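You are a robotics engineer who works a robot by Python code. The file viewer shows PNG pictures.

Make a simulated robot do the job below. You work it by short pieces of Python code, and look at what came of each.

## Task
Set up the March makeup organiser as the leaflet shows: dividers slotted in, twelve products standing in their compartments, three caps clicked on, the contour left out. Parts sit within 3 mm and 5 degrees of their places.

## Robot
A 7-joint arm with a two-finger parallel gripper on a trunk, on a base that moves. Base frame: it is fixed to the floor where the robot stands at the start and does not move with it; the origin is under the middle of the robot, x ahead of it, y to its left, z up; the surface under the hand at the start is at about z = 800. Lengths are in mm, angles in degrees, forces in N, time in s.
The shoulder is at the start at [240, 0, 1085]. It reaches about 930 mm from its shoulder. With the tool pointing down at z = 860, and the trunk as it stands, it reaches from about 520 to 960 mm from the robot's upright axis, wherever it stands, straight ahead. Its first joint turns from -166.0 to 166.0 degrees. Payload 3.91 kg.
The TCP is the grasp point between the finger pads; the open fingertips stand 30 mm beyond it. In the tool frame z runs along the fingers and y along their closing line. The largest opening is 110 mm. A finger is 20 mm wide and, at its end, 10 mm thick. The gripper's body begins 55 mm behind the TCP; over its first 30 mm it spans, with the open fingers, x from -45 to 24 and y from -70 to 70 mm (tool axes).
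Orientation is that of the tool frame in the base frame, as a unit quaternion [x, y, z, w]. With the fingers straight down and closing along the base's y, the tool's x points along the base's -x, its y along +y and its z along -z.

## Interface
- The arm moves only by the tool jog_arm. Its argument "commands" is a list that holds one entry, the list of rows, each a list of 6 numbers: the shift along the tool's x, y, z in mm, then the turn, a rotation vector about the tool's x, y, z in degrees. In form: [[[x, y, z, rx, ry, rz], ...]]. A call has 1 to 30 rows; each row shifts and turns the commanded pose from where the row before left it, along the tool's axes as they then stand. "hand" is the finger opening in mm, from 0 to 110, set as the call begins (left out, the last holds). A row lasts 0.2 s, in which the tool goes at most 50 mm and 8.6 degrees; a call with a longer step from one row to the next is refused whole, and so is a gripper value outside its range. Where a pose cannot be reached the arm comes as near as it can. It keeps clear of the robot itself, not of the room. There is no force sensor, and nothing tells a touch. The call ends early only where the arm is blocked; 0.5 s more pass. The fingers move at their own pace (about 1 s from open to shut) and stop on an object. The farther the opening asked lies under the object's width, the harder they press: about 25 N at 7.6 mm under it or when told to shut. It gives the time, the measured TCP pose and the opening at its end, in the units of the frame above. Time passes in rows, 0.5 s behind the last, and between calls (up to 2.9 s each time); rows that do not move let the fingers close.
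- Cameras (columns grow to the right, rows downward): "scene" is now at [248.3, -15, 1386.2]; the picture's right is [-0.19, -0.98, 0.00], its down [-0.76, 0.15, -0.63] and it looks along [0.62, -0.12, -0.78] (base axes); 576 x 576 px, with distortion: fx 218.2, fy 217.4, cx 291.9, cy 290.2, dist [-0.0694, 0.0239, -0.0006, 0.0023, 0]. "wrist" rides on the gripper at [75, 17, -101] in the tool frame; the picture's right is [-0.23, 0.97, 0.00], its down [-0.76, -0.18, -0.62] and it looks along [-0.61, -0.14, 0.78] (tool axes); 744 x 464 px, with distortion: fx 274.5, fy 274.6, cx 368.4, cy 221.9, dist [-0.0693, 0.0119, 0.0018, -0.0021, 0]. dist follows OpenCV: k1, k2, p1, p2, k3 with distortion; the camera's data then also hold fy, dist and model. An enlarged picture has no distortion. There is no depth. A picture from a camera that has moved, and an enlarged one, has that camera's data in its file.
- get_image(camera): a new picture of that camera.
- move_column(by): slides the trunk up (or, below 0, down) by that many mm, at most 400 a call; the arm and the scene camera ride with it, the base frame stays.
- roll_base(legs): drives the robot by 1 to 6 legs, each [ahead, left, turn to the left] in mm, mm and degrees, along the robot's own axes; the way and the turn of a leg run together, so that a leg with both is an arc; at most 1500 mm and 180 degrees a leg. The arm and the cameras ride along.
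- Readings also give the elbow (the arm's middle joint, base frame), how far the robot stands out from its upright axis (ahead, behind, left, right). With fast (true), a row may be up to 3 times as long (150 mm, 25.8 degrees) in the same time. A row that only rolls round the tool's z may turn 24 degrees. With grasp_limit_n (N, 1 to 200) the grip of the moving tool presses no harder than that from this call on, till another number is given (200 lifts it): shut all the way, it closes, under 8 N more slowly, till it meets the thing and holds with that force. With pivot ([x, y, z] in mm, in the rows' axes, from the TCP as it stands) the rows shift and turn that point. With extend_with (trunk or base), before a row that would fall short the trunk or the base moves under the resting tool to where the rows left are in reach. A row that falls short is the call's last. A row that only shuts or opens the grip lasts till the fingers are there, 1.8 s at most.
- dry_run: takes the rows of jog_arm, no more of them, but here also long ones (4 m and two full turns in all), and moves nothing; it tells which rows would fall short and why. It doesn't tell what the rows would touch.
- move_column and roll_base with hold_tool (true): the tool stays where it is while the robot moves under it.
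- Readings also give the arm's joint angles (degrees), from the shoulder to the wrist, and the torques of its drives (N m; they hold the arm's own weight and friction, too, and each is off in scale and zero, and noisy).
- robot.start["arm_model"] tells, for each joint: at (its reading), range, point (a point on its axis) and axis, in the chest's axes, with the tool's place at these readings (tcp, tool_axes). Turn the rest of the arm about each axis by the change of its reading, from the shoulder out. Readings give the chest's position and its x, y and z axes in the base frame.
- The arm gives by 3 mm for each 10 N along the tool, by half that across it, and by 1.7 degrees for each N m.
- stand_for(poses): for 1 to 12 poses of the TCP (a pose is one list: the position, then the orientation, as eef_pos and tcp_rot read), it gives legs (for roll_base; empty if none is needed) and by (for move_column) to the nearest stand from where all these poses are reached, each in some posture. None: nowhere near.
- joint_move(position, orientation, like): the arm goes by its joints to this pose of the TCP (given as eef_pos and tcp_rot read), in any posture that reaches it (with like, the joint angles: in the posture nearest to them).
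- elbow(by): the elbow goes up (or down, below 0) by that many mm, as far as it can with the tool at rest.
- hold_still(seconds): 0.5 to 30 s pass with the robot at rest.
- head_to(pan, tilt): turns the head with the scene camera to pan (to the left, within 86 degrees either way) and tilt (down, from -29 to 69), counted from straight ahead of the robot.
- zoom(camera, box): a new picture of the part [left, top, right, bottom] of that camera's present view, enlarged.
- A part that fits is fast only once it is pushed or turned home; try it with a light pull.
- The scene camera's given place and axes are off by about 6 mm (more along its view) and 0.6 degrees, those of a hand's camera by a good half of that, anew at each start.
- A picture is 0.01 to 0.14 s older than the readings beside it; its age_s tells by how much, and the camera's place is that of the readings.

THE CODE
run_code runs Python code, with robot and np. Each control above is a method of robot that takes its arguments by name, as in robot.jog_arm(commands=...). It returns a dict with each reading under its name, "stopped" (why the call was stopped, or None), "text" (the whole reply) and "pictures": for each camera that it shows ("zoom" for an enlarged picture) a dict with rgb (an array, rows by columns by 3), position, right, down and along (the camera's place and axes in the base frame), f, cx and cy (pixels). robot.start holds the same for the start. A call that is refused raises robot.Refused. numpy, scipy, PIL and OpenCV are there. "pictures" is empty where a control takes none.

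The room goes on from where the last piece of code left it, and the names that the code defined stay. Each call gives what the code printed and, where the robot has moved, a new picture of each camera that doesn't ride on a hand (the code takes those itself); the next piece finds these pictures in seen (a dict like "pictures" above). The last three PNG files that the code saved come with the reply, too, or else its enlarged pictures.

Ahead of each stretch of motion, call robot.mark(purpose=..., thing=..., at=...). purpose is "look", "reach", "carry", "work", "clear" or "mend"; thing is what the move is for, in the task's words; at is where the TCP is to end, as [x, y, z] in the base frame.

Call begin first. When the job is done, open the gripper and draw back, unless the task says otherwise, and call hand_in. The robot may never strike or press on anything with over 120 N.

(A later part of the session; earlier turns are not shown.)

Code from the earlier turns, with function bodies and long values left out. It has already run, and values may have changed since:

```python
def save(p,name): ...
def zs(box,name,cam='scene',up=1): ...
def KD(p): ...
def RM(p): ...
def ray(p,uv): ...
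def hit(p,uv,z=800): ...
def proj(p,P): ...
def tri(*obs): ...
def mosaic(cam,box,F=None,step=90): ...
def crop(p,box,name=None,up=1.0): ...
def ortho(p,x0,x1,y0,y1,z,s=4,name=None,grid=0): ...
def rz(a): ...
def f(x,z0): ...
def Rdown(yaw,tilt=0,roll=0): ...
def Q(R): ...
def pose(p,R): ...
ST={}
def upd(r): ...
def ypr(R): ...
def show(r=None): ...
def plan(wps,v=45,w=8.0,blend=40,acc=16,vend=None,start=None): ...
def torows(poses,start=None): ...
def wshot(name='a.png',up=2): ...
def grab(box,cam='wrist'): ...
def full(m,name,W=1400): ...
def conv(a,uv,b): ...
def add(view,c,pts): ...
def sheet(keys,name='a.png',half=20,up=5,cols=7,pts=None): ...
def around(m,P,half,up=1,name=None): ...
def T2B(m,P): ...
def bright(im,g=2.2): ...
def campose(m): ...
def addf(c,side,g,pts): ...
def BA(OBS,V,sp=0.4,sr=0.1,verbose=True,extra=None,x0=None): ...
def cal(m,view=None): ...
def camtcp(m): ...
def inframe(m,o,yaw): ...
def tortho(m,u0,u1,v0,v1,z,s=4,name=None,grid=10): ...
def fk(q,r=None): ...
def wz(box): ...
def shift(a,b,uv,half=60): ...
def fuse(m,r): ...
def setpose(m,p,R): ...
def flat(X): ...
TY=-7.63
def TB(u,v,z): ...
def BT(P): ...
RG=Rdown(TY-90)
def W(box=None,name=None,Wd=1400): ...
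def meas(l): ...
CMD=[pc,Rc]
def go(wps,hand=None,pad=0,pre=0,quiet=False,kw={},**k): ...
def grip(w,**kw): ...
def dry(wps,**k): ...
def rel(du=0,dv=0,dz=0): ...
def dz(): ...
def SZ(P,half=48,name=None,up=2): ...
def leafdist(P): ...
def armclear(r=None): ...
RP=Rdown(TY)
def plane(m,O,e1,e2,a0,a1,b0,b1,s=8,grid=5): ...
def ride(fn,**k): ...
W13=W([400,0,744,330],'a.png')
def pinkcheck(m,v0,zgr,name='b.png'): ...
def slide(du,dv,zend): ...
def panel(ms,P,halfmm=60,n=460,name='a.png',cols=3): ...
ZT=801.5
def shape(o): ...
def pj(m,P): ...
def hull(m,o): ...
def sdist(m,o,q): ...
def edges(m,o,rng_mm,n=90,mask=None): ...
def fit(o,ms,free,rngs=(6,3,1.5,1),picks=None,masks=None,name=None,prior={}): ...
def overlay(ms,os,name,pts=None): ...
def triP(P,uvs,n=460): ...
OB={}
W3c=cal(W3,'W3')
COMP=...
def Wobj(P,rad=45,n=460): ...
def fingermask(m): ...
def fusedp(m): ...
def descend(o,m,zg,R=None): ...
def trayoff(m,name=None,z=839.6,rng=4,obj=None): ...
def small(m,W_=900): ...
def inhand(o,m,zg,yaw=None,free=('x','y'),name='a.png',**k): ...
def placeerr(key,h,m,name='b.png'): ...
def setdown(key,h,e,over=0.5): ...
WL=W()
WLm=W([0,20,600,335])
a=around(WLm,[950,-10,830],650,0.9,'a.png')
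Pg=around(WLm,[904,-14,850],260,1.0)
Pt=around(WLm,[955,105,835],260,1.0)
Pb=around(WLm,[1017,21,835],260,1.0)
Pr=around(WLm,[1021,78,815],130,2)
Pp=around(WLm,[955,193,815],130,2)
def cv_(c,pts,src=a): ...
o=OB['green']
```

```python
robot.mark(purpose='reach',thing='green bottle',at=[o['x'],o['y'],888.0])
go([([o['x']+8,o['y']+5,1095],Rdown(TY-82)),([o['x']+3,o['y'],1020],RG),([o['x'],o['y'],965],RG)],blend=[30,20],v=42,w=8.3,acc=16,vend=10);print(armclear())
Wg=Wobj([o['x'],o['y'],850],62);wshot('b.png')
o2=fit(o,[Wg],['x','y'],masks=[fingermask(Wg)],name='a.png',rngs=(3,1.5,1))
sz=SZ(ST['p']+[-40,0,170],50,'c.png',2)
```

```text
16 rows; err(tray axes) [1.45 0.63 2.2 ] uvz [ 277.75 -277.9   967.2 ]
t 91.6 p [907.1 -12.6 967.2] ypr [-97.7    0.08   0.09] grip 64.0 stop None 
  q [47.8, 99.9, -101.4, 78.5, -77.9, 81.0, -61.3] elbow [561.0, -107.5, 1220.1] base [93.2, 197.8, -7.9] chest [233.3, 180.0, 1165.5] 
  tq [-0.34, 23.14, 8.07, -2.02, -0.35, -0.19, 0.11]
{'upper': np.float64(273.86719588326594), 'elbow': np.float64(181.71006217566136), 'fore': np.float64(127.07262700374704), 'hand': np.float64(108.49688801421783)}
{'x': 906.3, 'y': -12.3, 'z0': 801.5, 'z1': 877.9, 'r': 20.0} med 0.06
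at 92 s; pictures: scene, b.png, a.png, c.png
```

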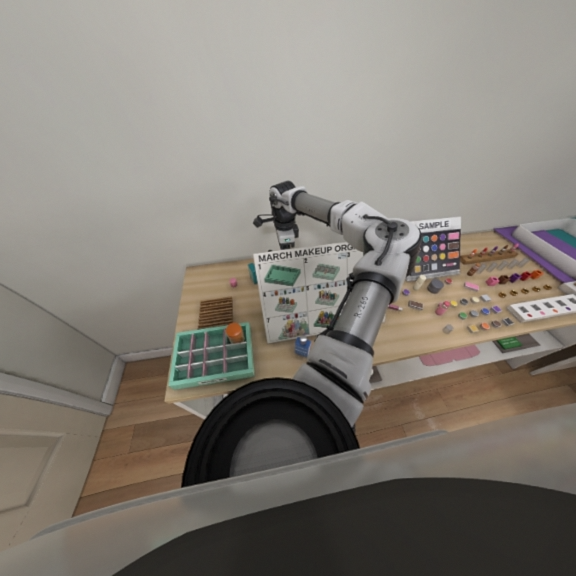

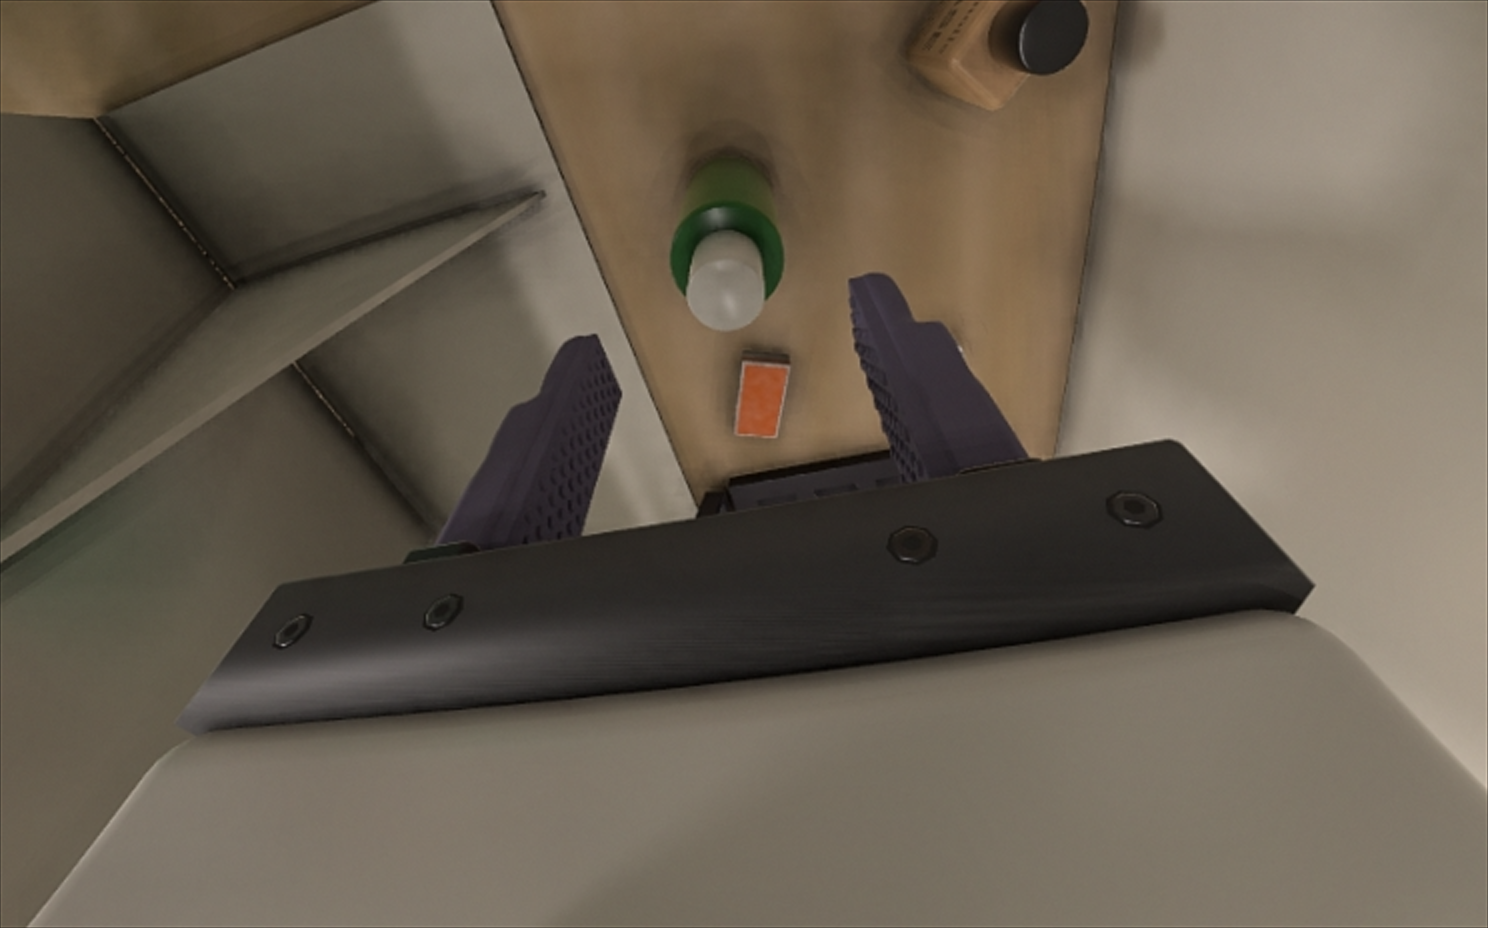

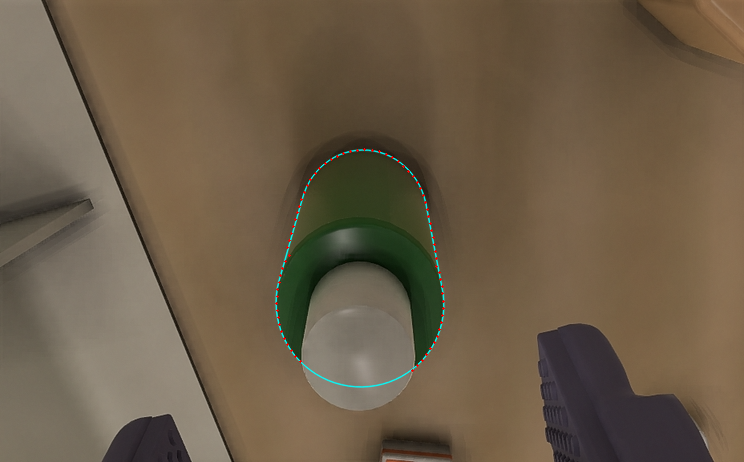

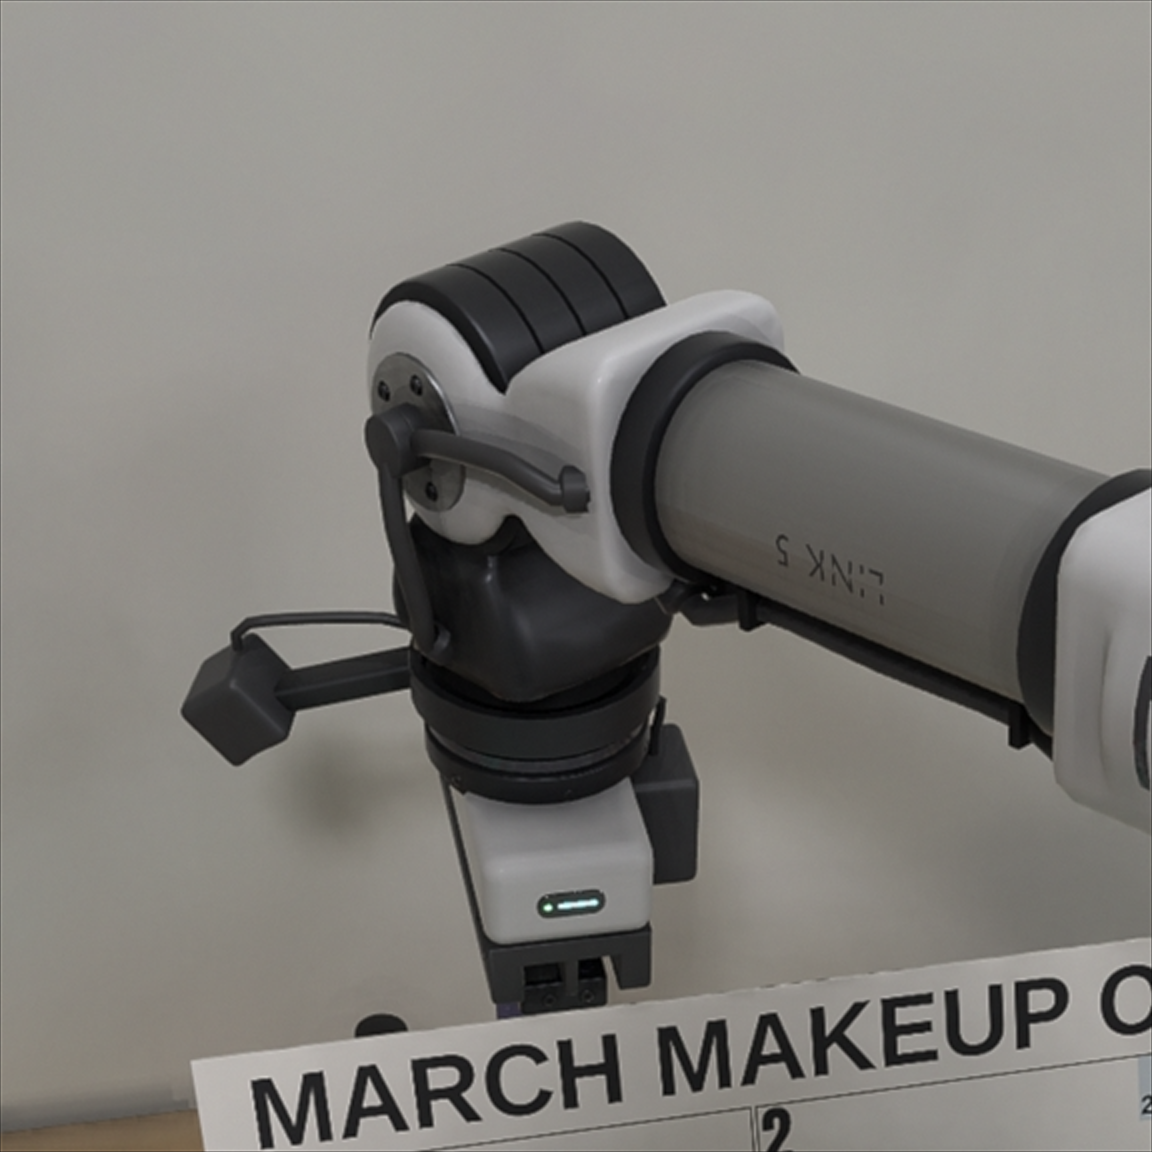

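```python
r=upd(robot.elbow(by=100));show();print(armclear())
descend(o2,Wg,892);print(armclear())
sz=SZ(ST['p']+[-40,0,170],50,'c.png',2)
Wg2=Wobj([o['x'],o['y'],865],50);o3=fit(o2,[Wg2],['x','y'],masks=[fingermask(Wg2)],name='a.png',rngs=(3,1.5,1));print(fusedp(Wg2))
```

```text
t 92.8 p [906.7 -13.3 967.7] ypr [-97.7    0.15   0.17] grip 64.0 stop None 
  q [38.2, 118.6, -130.6, 78.5, -49.0, 62.3, -71.1] elbow [578.5, -51.8, 1319.8] base [93.2, 197.8, -7.9] chest [232.0, 180.8, 1164.9] 
  tq [-0.48, 22.61, 5.87, -5.2, -0.35, -0.01, 0.07]
{'upper': np.float64(333.5440086852435), 'elbow': np.float64(243.439651098701), 'fore': np.float64(146.7888926520621), 'hand': np.float64(107.18022147032998)}
7 rows; err(tray axes) [ 1.22 -0.18  1.39] uvz [ 276.35 -278.7   891.6 ]
t 94.7 p [905.6 -13.2 891.6] ypr [-97.7    0.08   0.09] grip 64.0 stop None 
  q [42.2, 104.8, -121.7, 77.8, -66.6, 63.7, -64.2] elbow [582.1, -84.8, 1240.6] base [93.2, 197.8, -7.9] chest [232.8, 179.9, 1167.8] 
  tq [-1.57, 23.19, 6.93, -3.86, -0.3, -0.31, 0.08]
{'upper': np.float64(273.8638798976481), 'elbow': np.float64(169.66703988940648), 'fore': np.float64(79.74555386567464), 'hand': np.float64(105.77366013178666)}
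{'x': 906.9, 'y': -12.2, 'z0': 801.5, 'z1': 877.9, 'r': 20.0} med 0.06
[905.37 -13.38 891.14]
at 95 s; pictures: scene, c.png, a.png
```

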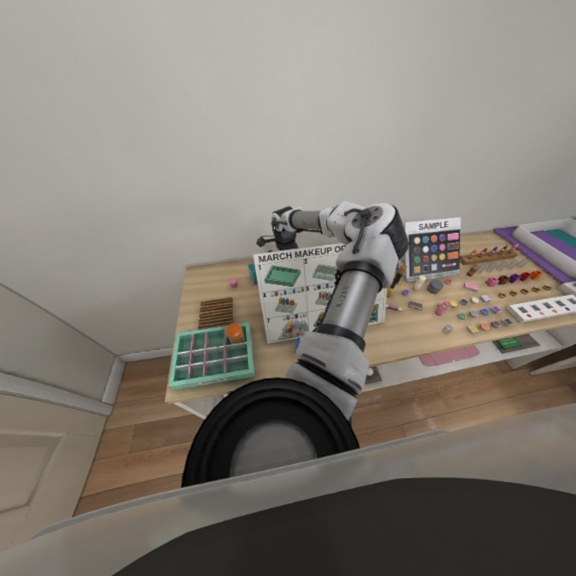

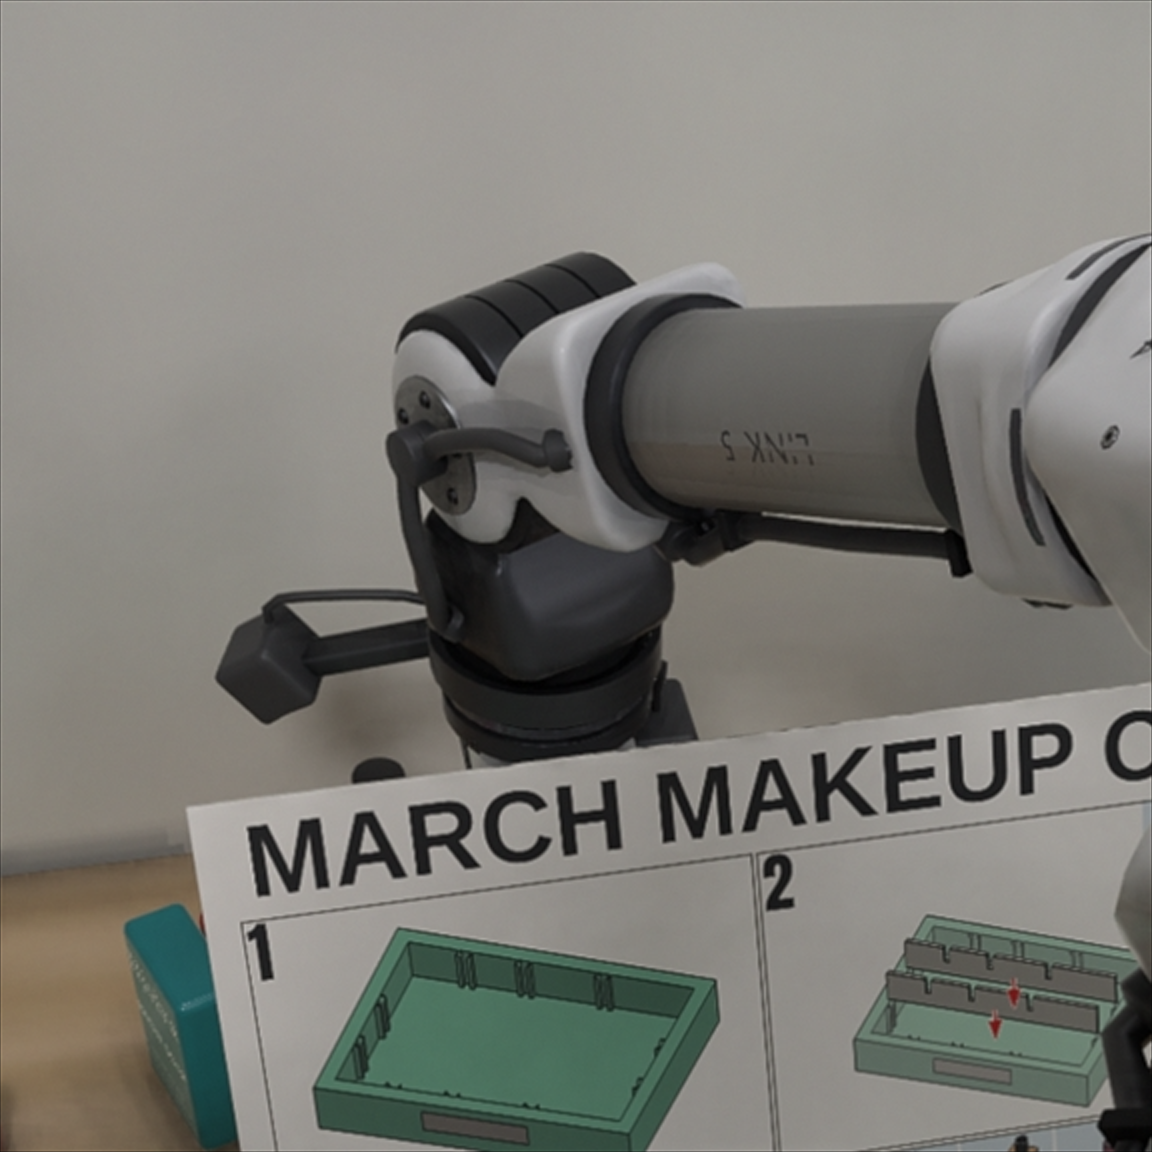

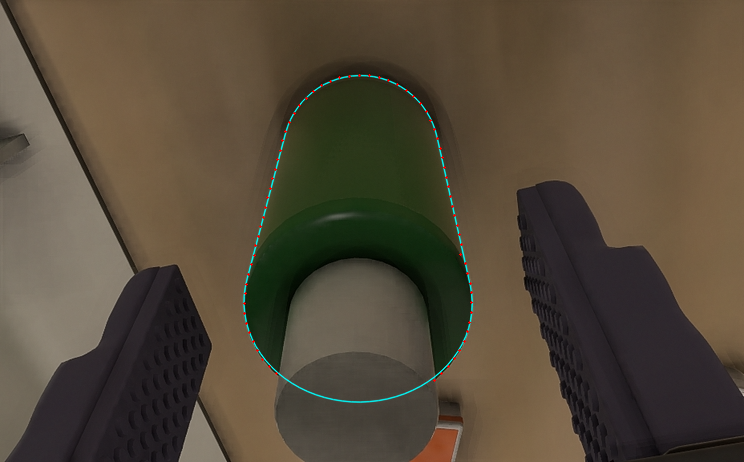

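```python
d=np.array([o3['x'],o3['y'],0])-fusedp(Wg2)*[1,1,0]
go([(CMD[0]+d,None)],hand=32,pad=3);zg=fusedp(Wg2)[2];print(armclear())
u,v=COMP['green']
robot.mark(purpose='carry',thing='green bottle',at=TB(u,v,899).tolist())
go([(rel(3,0,125),None),(TB(270,-50,1020),None),(TB(u-1,v,985),None),(TB(u-1,v,zg+44),None)],blend=[45,70,22],v=45,acc=14,vend=8)
Wc=W([200,0,560,260]);h=inhand(o3,Wc,zg);e=placeerr('green',h,Wc)
```

```text
4 rows; err(tray axes) [ 1.63 -0.5   1.39] uvz [ 278.12 -277.65  891.6 ]
t 96.0 p [907.5 -12.4 891.6] ypr [-97.7    0.15   0.17] grip 38.7 stop None 
  q [41.9, 104.8, -121.6, 77.6, -66.5, 63.9, -64.1] elbow [580.9, -81.1, 1242.1] base [93.2, 197.8, -7.9] chest [232.8, 179.9, 1167.8] 
  tq [-1.01, 23.27, 6.76, -3.85, -0.25, -0.12, 0.1]
{'upper': np.float64(273.02578138114654), 'elbow': np.float64(169.32965770249172), 'fore': np.float64(81.06817482219618), 'hand': np.float64(107.01996824973973)}
19 rows; err(tray axes) [ 1.48  0.52 -0.74] uvz [ 44.48  -7.48 934.4 ]
t 100.2 p [711.8 286.4 934.4] ypr [-97.7   -0.01   0.16] grip 38.7 stop None 
  q [34.0, 106.2, -103.4, 124.2, -83.7, 70.1, -2.9] elbow [613.9, -38.8, 1257.0] base [93.2, 197.8, -7.9] chest [233.6, 179.6, 1167.3] 
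  tq [-0.46, 16.21, 7.97, -2.0, -0.29, -0.14, 0.08]
{'x': 712.1, 'y': 286.7, 'z0': np.float64(845.2), 'z1': np.float64(921.6), 'r': 20.0} med 0.05
tray off 0.7 0.8 thing [44.78 -7.16] tcp [ 44.69  -7.18 934.82] correction [-0.08 -0.04]
at 100 s; pictures: scene, a.png, b.png
```

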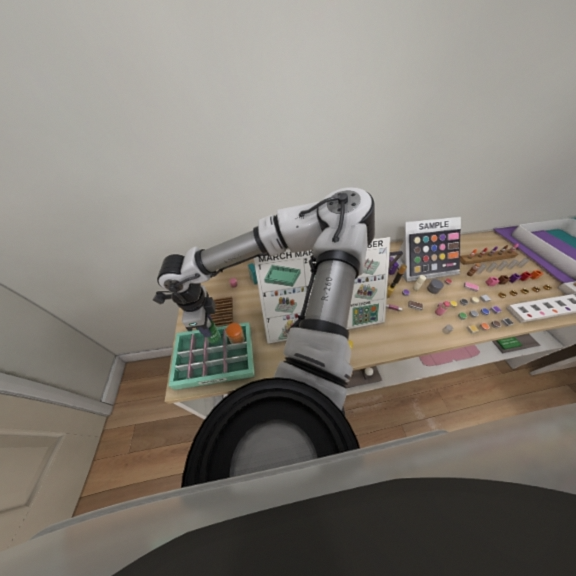

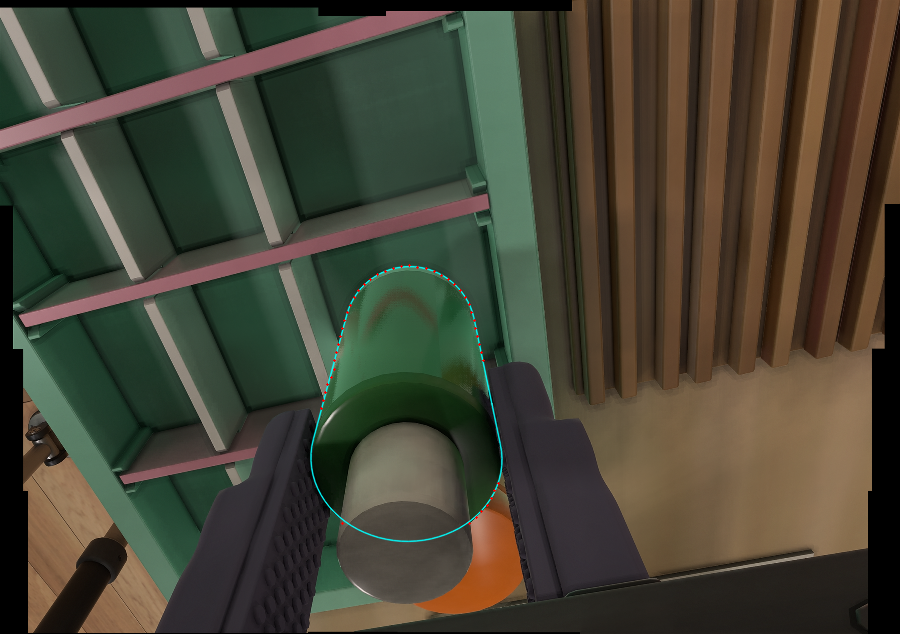

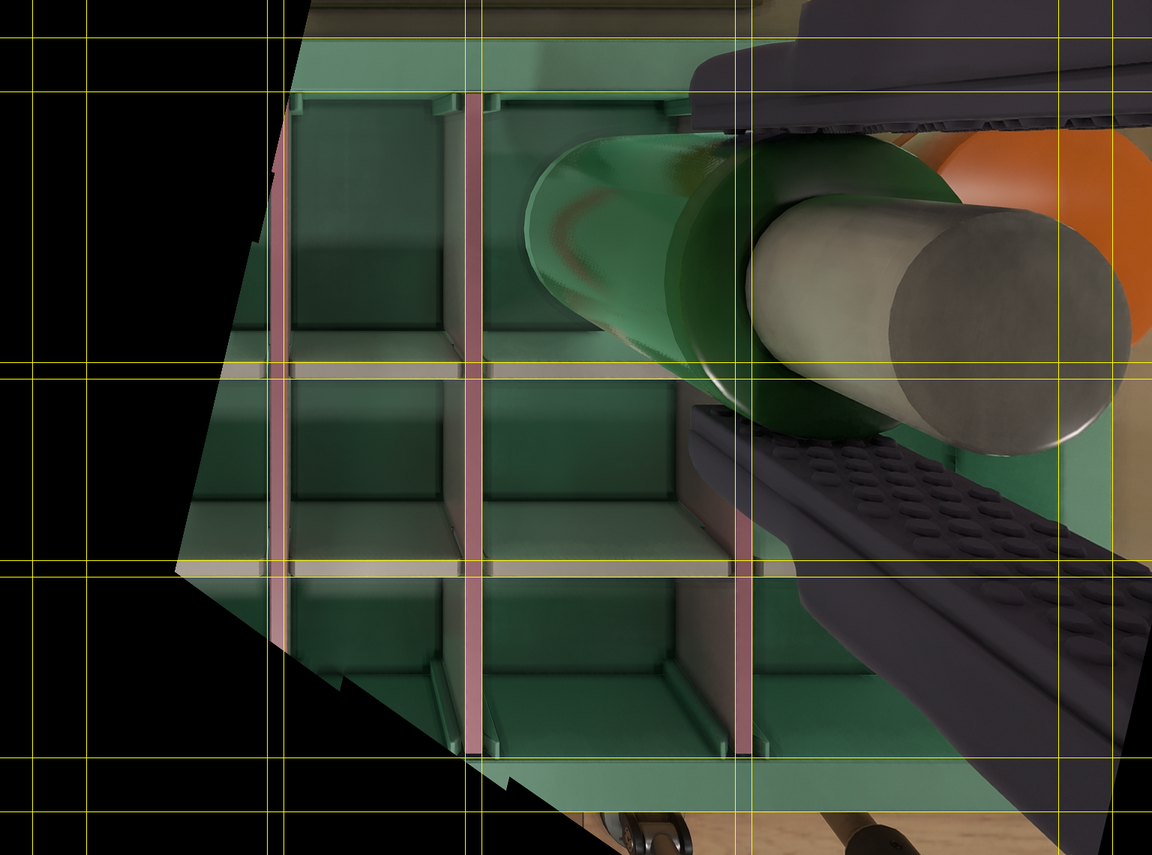

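```python
m=setdown('green',h,e)
```

```text
6 rows; err(tray axes) [1.82 0.19 1.84] uvz [ 44.73  -7.85 900.  ]
t 101.6 p [712. 286. 900.] ypr [-97.7   -0.17   0.15] grip 38.7 stop None 
  q [32.6, 103.4, -108.0, 123.5, -88.5, 67.8, -1.6] elbow [623.3, -35.8, 1239.8] base [93.2, 197.8, -7.9] chest [233.2, 179.6, 1167.5] 
  tq [0.21, 14.84, 5.16, -1.25, -0.22, -0.05, 0.06]
tray 0.6499999999999835 0.2999999999999847 tcp-in-tray [ 44.09  -7.98 900.02] dz 1.8405204815829848
at 102 s; pictures: scene, b.png
```

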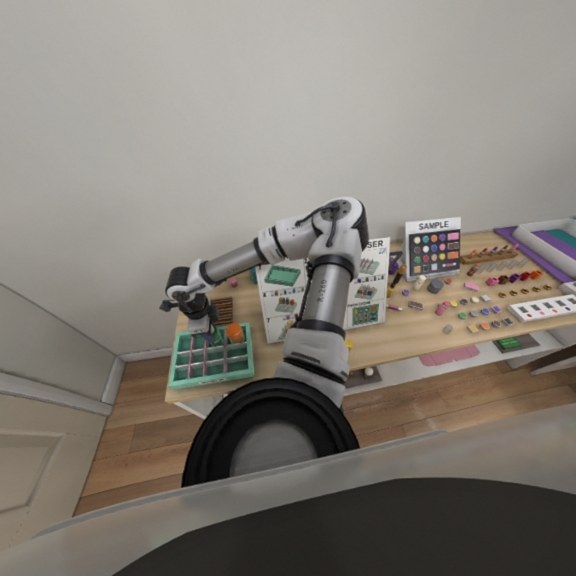

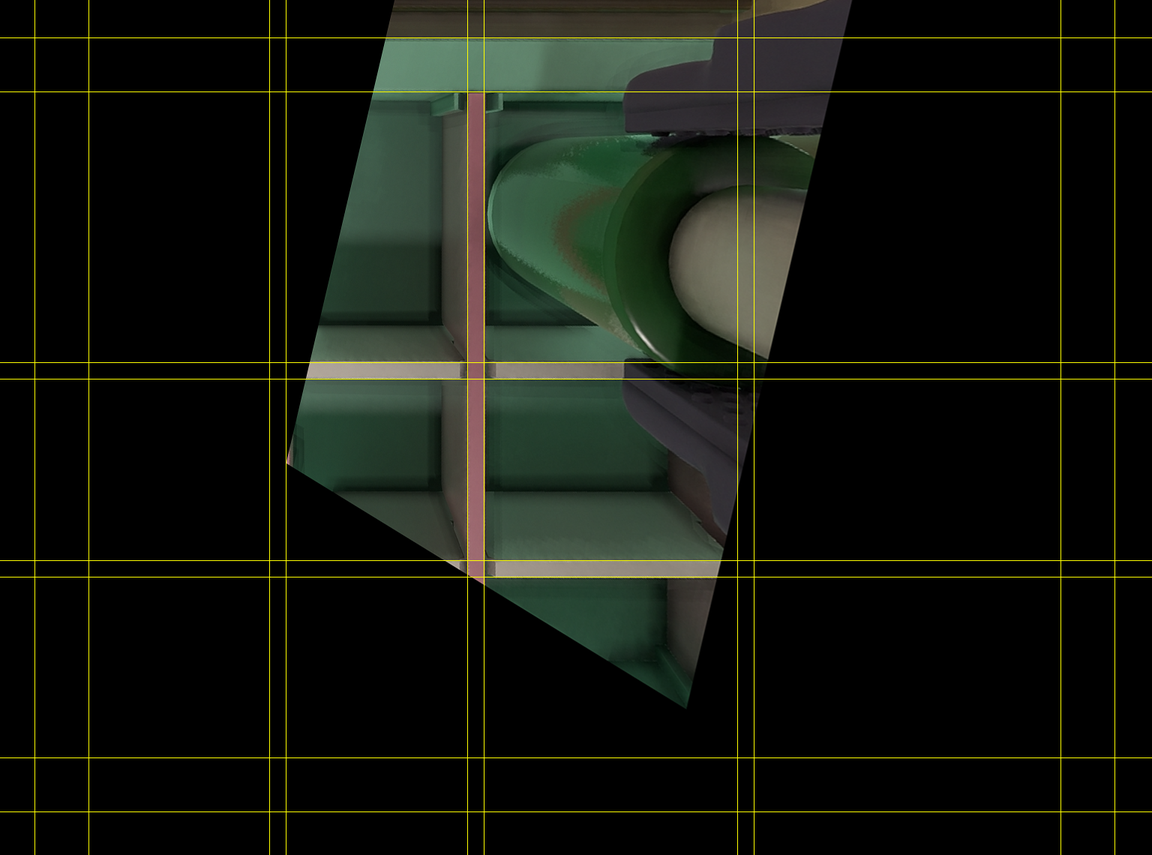

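```python
ZF=809.2
robot.mark(purpose='clear',thing='green bottle',at=TB(44,-8,965).tolist())
grip(62)
o=OB['blue'];Rb=Rdown(o['yaw'])
robot.mark(purpose='reach',thing='blue primer',at=[o['x'],o['y'],883.0])
go([(rel(0,0,80),None),([o['x'],o['y'],980],Rb),([o['x'],o['y'],938],Rb)],blend=[22,22],v=45,w=8.3,acc=16,vend=10)
Wg=Wobj([o['x'],o['y'],850],55)
o2=fit(o,[Wg],['x','y','yaw'],masks=[fingermask(Wg)],name='a.png',rngs=(3,1.5,1))
sz=SZ(TB(10,0,850),48,'c.png',2)
```

```text
grip 62.0 t 102.6 uvz [ 43.6   -8.41 896.5 ] d [ 0.68 -0.37 -1.66] None
14 rows; err(tray axes) [ 0.53  1.05 -2.6 ] uvz [ -35.18 -276.64  935.4 ]
t 105.9 p [597.1  30.2 935.4] ypr [-38.64   0.04  -0.11] grip 62.0 stop None 
  q [88.7, 103.2, -99.8, 142.4, -89.6, 73.6, -96.6] elbow [326.7, -188.0, 1244.2] base [93.2, 197.8, -7.9] chest [233.5, 179.6, 1167.3] 
  tq [-1.49, 14.57, 6.6, -1.57, -0.17, -0.08, 0.03]
{'x': 596.6, 'y': 29.2, 'z0': 801.5, 'z1': 873.5, 'a': 25.5, 'b': 43.0, 'yaw': -38.6, 'k': 2.5, 'top': np.float64(897.3)} med 0.07
at 106 s; pictures: scene, a.png, c.png
```

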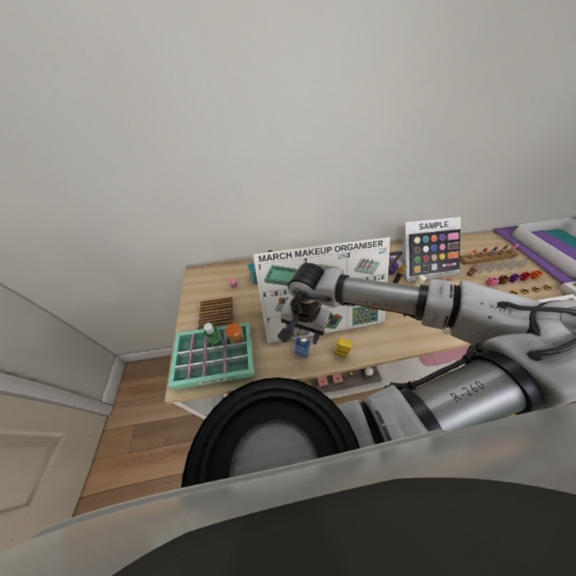

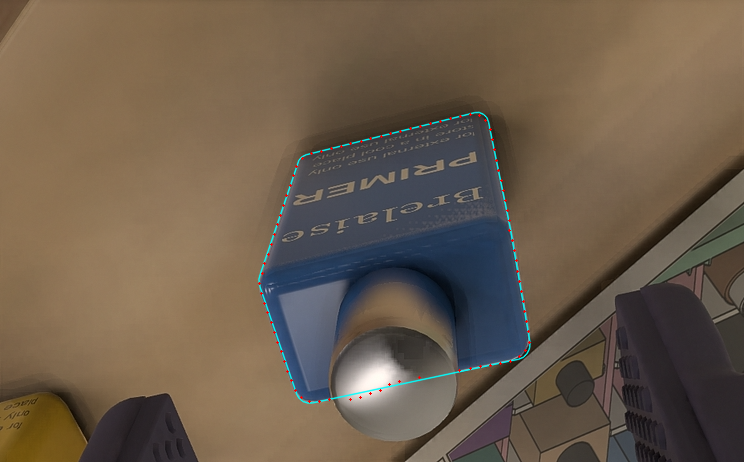

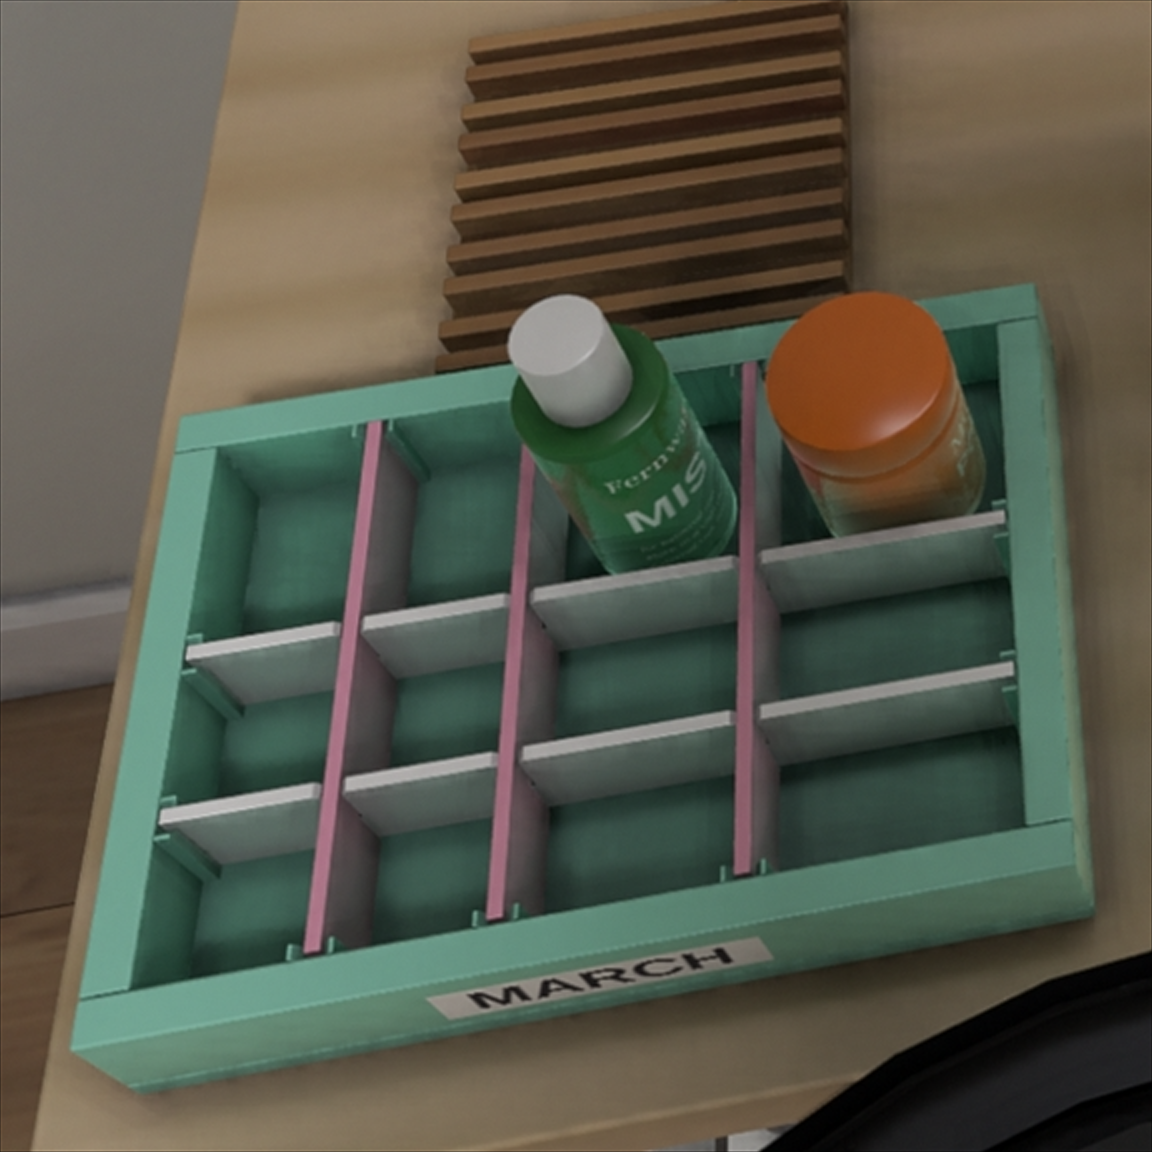

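```python
def pick(o,m,zg,wclose,R=None):
    descend(o,m,zg,R)
    m2=Wobj([o['x'],o['y'],o['z1']-15],48)
    o3=fit(o,[m2],['x','y']+(['yaw'] if 'yaw' in o else []),masks=[fingermask(m2)],rngs=(3,1.5,1),name='c.png')
    d=(np.array([o3['x'],o3['y'],0])-fusedp(m2))*[1,1,0];print('left to centre',d,'yaw',ypr(m2['tcp'][1]))
    if np.linalg.norm(d)>3.5: raise Exception('check')
    if np.linalg.norm(d)>0.8: go([(CMD[0]+d,None)],hand=wclose,pad=3,quiet=True);print('grip',ST['r']['gripper_width'])
    else: grip(wclose)
    return o3,fusedp(m2)[2]
o3,zg=pick(o2,Wg,883,35)
u,v=COMP['blue']
robot.mark(purpose='carry',thing='blue primer',at=TB(u,v,891).tolist())
go([(rel(0,0,125),None),(TB(u-1,v,1008),RG),(TB(u-1,v,zg+45),None)],blend=[45,28],v=45,w=8.3,acc=14,vend=8)
Wc=W([200,0,560,260]);h=inhand(o3,Wc,zg,yaw=TY-90,free=('x','y','yaw'));e=placeerr('blue',h,Wc)
```

```text
6 rows; err(tray axes) [0.13 1.43 0.59] uvz [ -36.17 -277.58  885.5 ]
t 107.4 p [596.   29.4 885.5] ypr [-38.64   0.08  -0.22] grip 62.0 stop None 
  q [86.6, 99.5, -109.0, 140.9, -99.0, 70.7, -94.8] elbow [337.0, -193.8, 1218.2] base [93.2, 197.8, -7.9] chest [233.5, 179.7, 1167.3] 
  tq [-1.24, 14.17, 6.4, 0.04, -0.28, -0.24, 0.08]
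{'x': 596.7, 'y': 29.7, 'z0': 801.5, 'z1': 873.5, 'a': 25.5, 'b': 43.0, 'yaw': -38.7, 'k': 2.5, 'top': np.float64(897.3)} med 0.07
left to centre [ 0.31  0.71 -0.  ] yaw [-38.7    0.13  -0.15]
grip 43.4 t 108.2 uvz [ -36.06 -277.67  885.5 ] d [0.24 1.34 0.59] None
16 rows; err(tray axes) [-0.19  1.67 -2.  ] uvz [ 42.81  45.67 928.5 ]
t 111.7 p [717.2 339.3 928.5] ypr [-98.11  -0.1    0.24] grip 43.4 stop None 
  q [25.5, 104.3, -103.7, 119.7, -84.1, 71.1, 1.7] elbow [646.1, 4.6, 1250.0] base [93.2, 197.8, -7.9] chest [232.4, 181.2, 1166.3] 
  tq [-1.07, 17.35, 8.62, -1.59, -0.34, -0.22, 0.17]
{'x': 718.0, 'y': 339.3, 'z0': np.float64(844.9), 'z1': np.float64(916.9), 'a': 25.5, 'b': 43.0, 'yaw': -98.5, 'k': 2.5, 'top': np.float64(897.3)} med 0.06
tray off 0.35 1.0 thing [43.6  45.75] tcp [ 43.01  45.43 928.9 ] correction [ 0.75 -0.75]
at 112 s; pictures: scene, c.png, a.png, b.png
```

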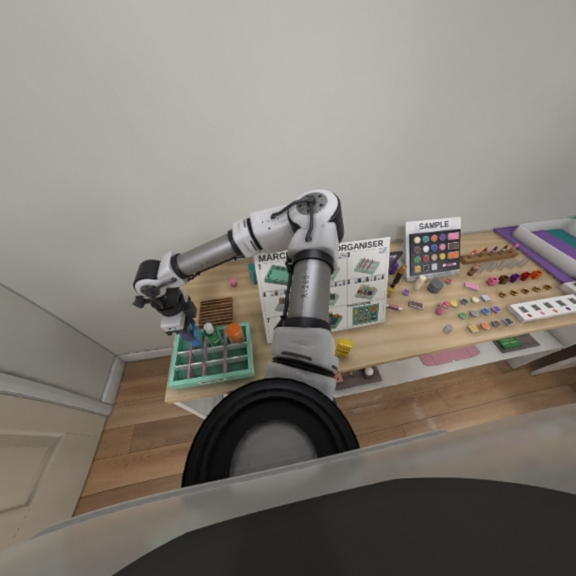

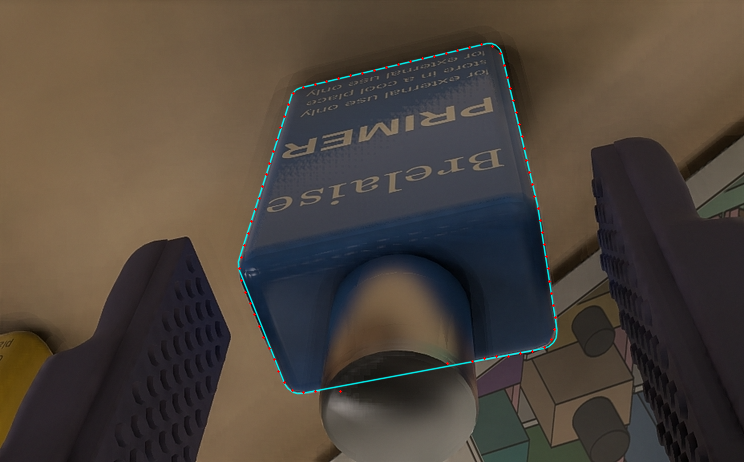

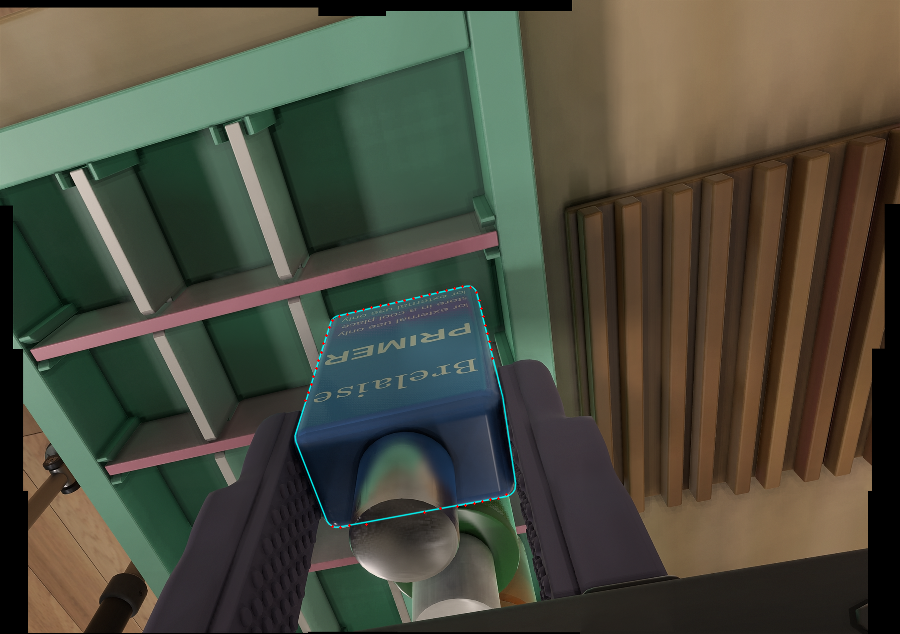

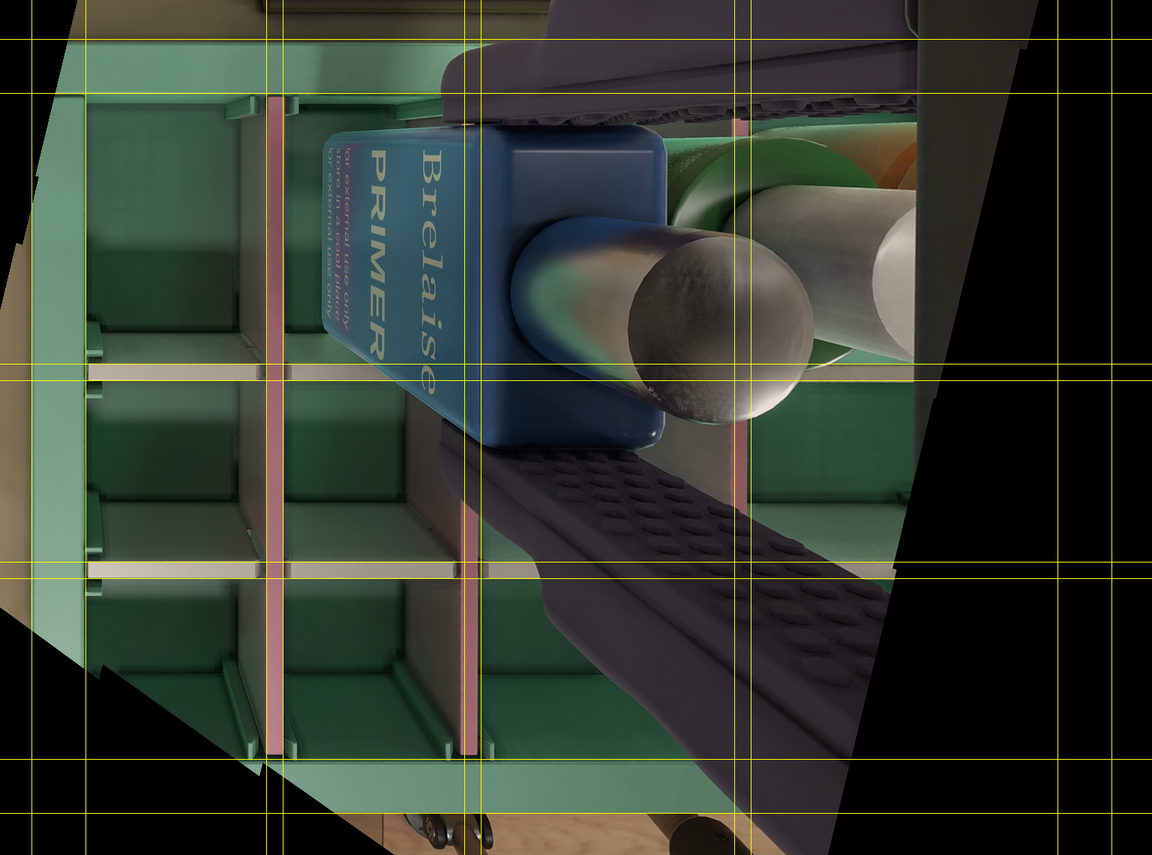

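```python
def setdown(key,h,e,over=0.3,dyaw=0):
    # aim at the absolute height: the hand's height error in free air is mostly friction that lets go on the way
    zt=ST['hz']-(h['z0']-ZF) if 'hz' in ST else None
    d=ZF-over-h['z0']+0.5*(ST['p'][2]-CMD[0][2])
    R=rz(dyaw)@CMD[1]
    go([(rel(e[0],e[1],-7),R),(rel(e[0],e[1],d),R)],v=16,acc=8,vend=3.5,blend=5)
    m=W([230,40,490,202]);p=fusedp(m)
    du,dv=trayoff(m);b=BT(p);print('tray',round(du,2),round(dv,2),'tcp-in-tray',b-[du,dv,0],'dz',dz(),'rise over grasp',p[2]-zg);return m
m=setdown('blue',h,e,dyaw=0.6)
```

```text
6 rows; err(tray axes) [1.44 2.03 0.4 ] uvz [ 45.18  45.28 893.9 ]
t 113.1 p [719.5 338.6 893.9] ypr [-97.46  -0.01   0.16] grip 43.4 stop None 
  q [24.4, 101.5, -107.9, 118.8, -88.4, 68.8, 2.0] elbow [650.8, 6.6, 1228.7] base [93.2, 197.8, -7.9] chest [232.3, 181.2, 1166.4] 
  tq [-1.86, 16.98, 7.54, -1.51, -0.41, -0.19, 0.13]
tray 0.35 1.0 tcp-in-tray [ 44.48  43.87 893.74] dz 0.4049167247638934 rise over grasp 8.243787629870212
at 113 s; pictures: scene, 488_zoom.png
```

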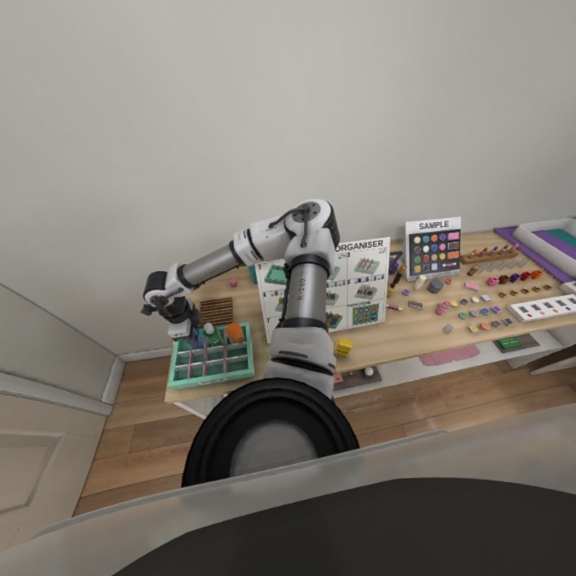

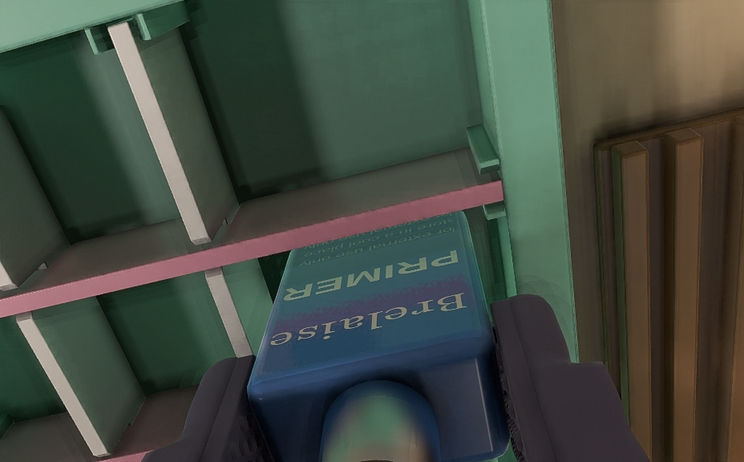

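```python
robot.mark(purpose='clear',thing='blue primer',at=TB(44,44,970).tolist())
grip(62)
o=OB['sun'];Rb=Rdown(o['yaw'])
robot.mark(purpose='reach',thing='yellow sun stick',at=[o['x'],o['y'],890.0])
go([(rel(0,0,85),None),(TB(-20,-250,980),Rdown(-55)),([o['x'],o['y'],970],Rb),([o['x'],o['y'],928],Rb)],blend=[22,60,20],v=45,w=8.3,acc=16,vend=10)
Wg=Wobj([o['x'],o['y'],850],55)
o2=fit(o,[Wg],['x','y','yaw'],masks=[fingermask(Wg)],name='a.png',rngs=(3,1.5,1))
sz=SZ(TB(10,0,850),48,'b.png',2)
```

```text
grip 62.4 t 113.9 uvz [ 45.06  44.66 892.3 ] d [ 1.32  1.41 -1.2 ] None
17 rows; err(tray axes) [0.41 0.95 0.3 ] uvz [ -62.59 -398.97  928.3 ]
t 117.6 p [553.7 -87.4 928.3] ypr [-36.62   0.18   0.18] grip 62.4 stop None 
  q [107.5, 100.2, -100.4, 135.6, -90.2, 75.1, -124.0] elbow [212.5, -168.1, 1225.5] base [93.2, 197.8, -7.9] chest [232.3, 181.2, 1166.3] 
  tq [-0.72, 14.95, 7.34, -0.63, -0.31, -0.24, 0.18]
{'x': 554.2, 'y': -88.3, 'z0': 801.5, 'z1': 880.7, 'a': 24.3, 'b': 43.2, 'yaw': -36.5, 'k': 4} med 0.1
at 118 s; pictures: scene, a.png, b.png
```

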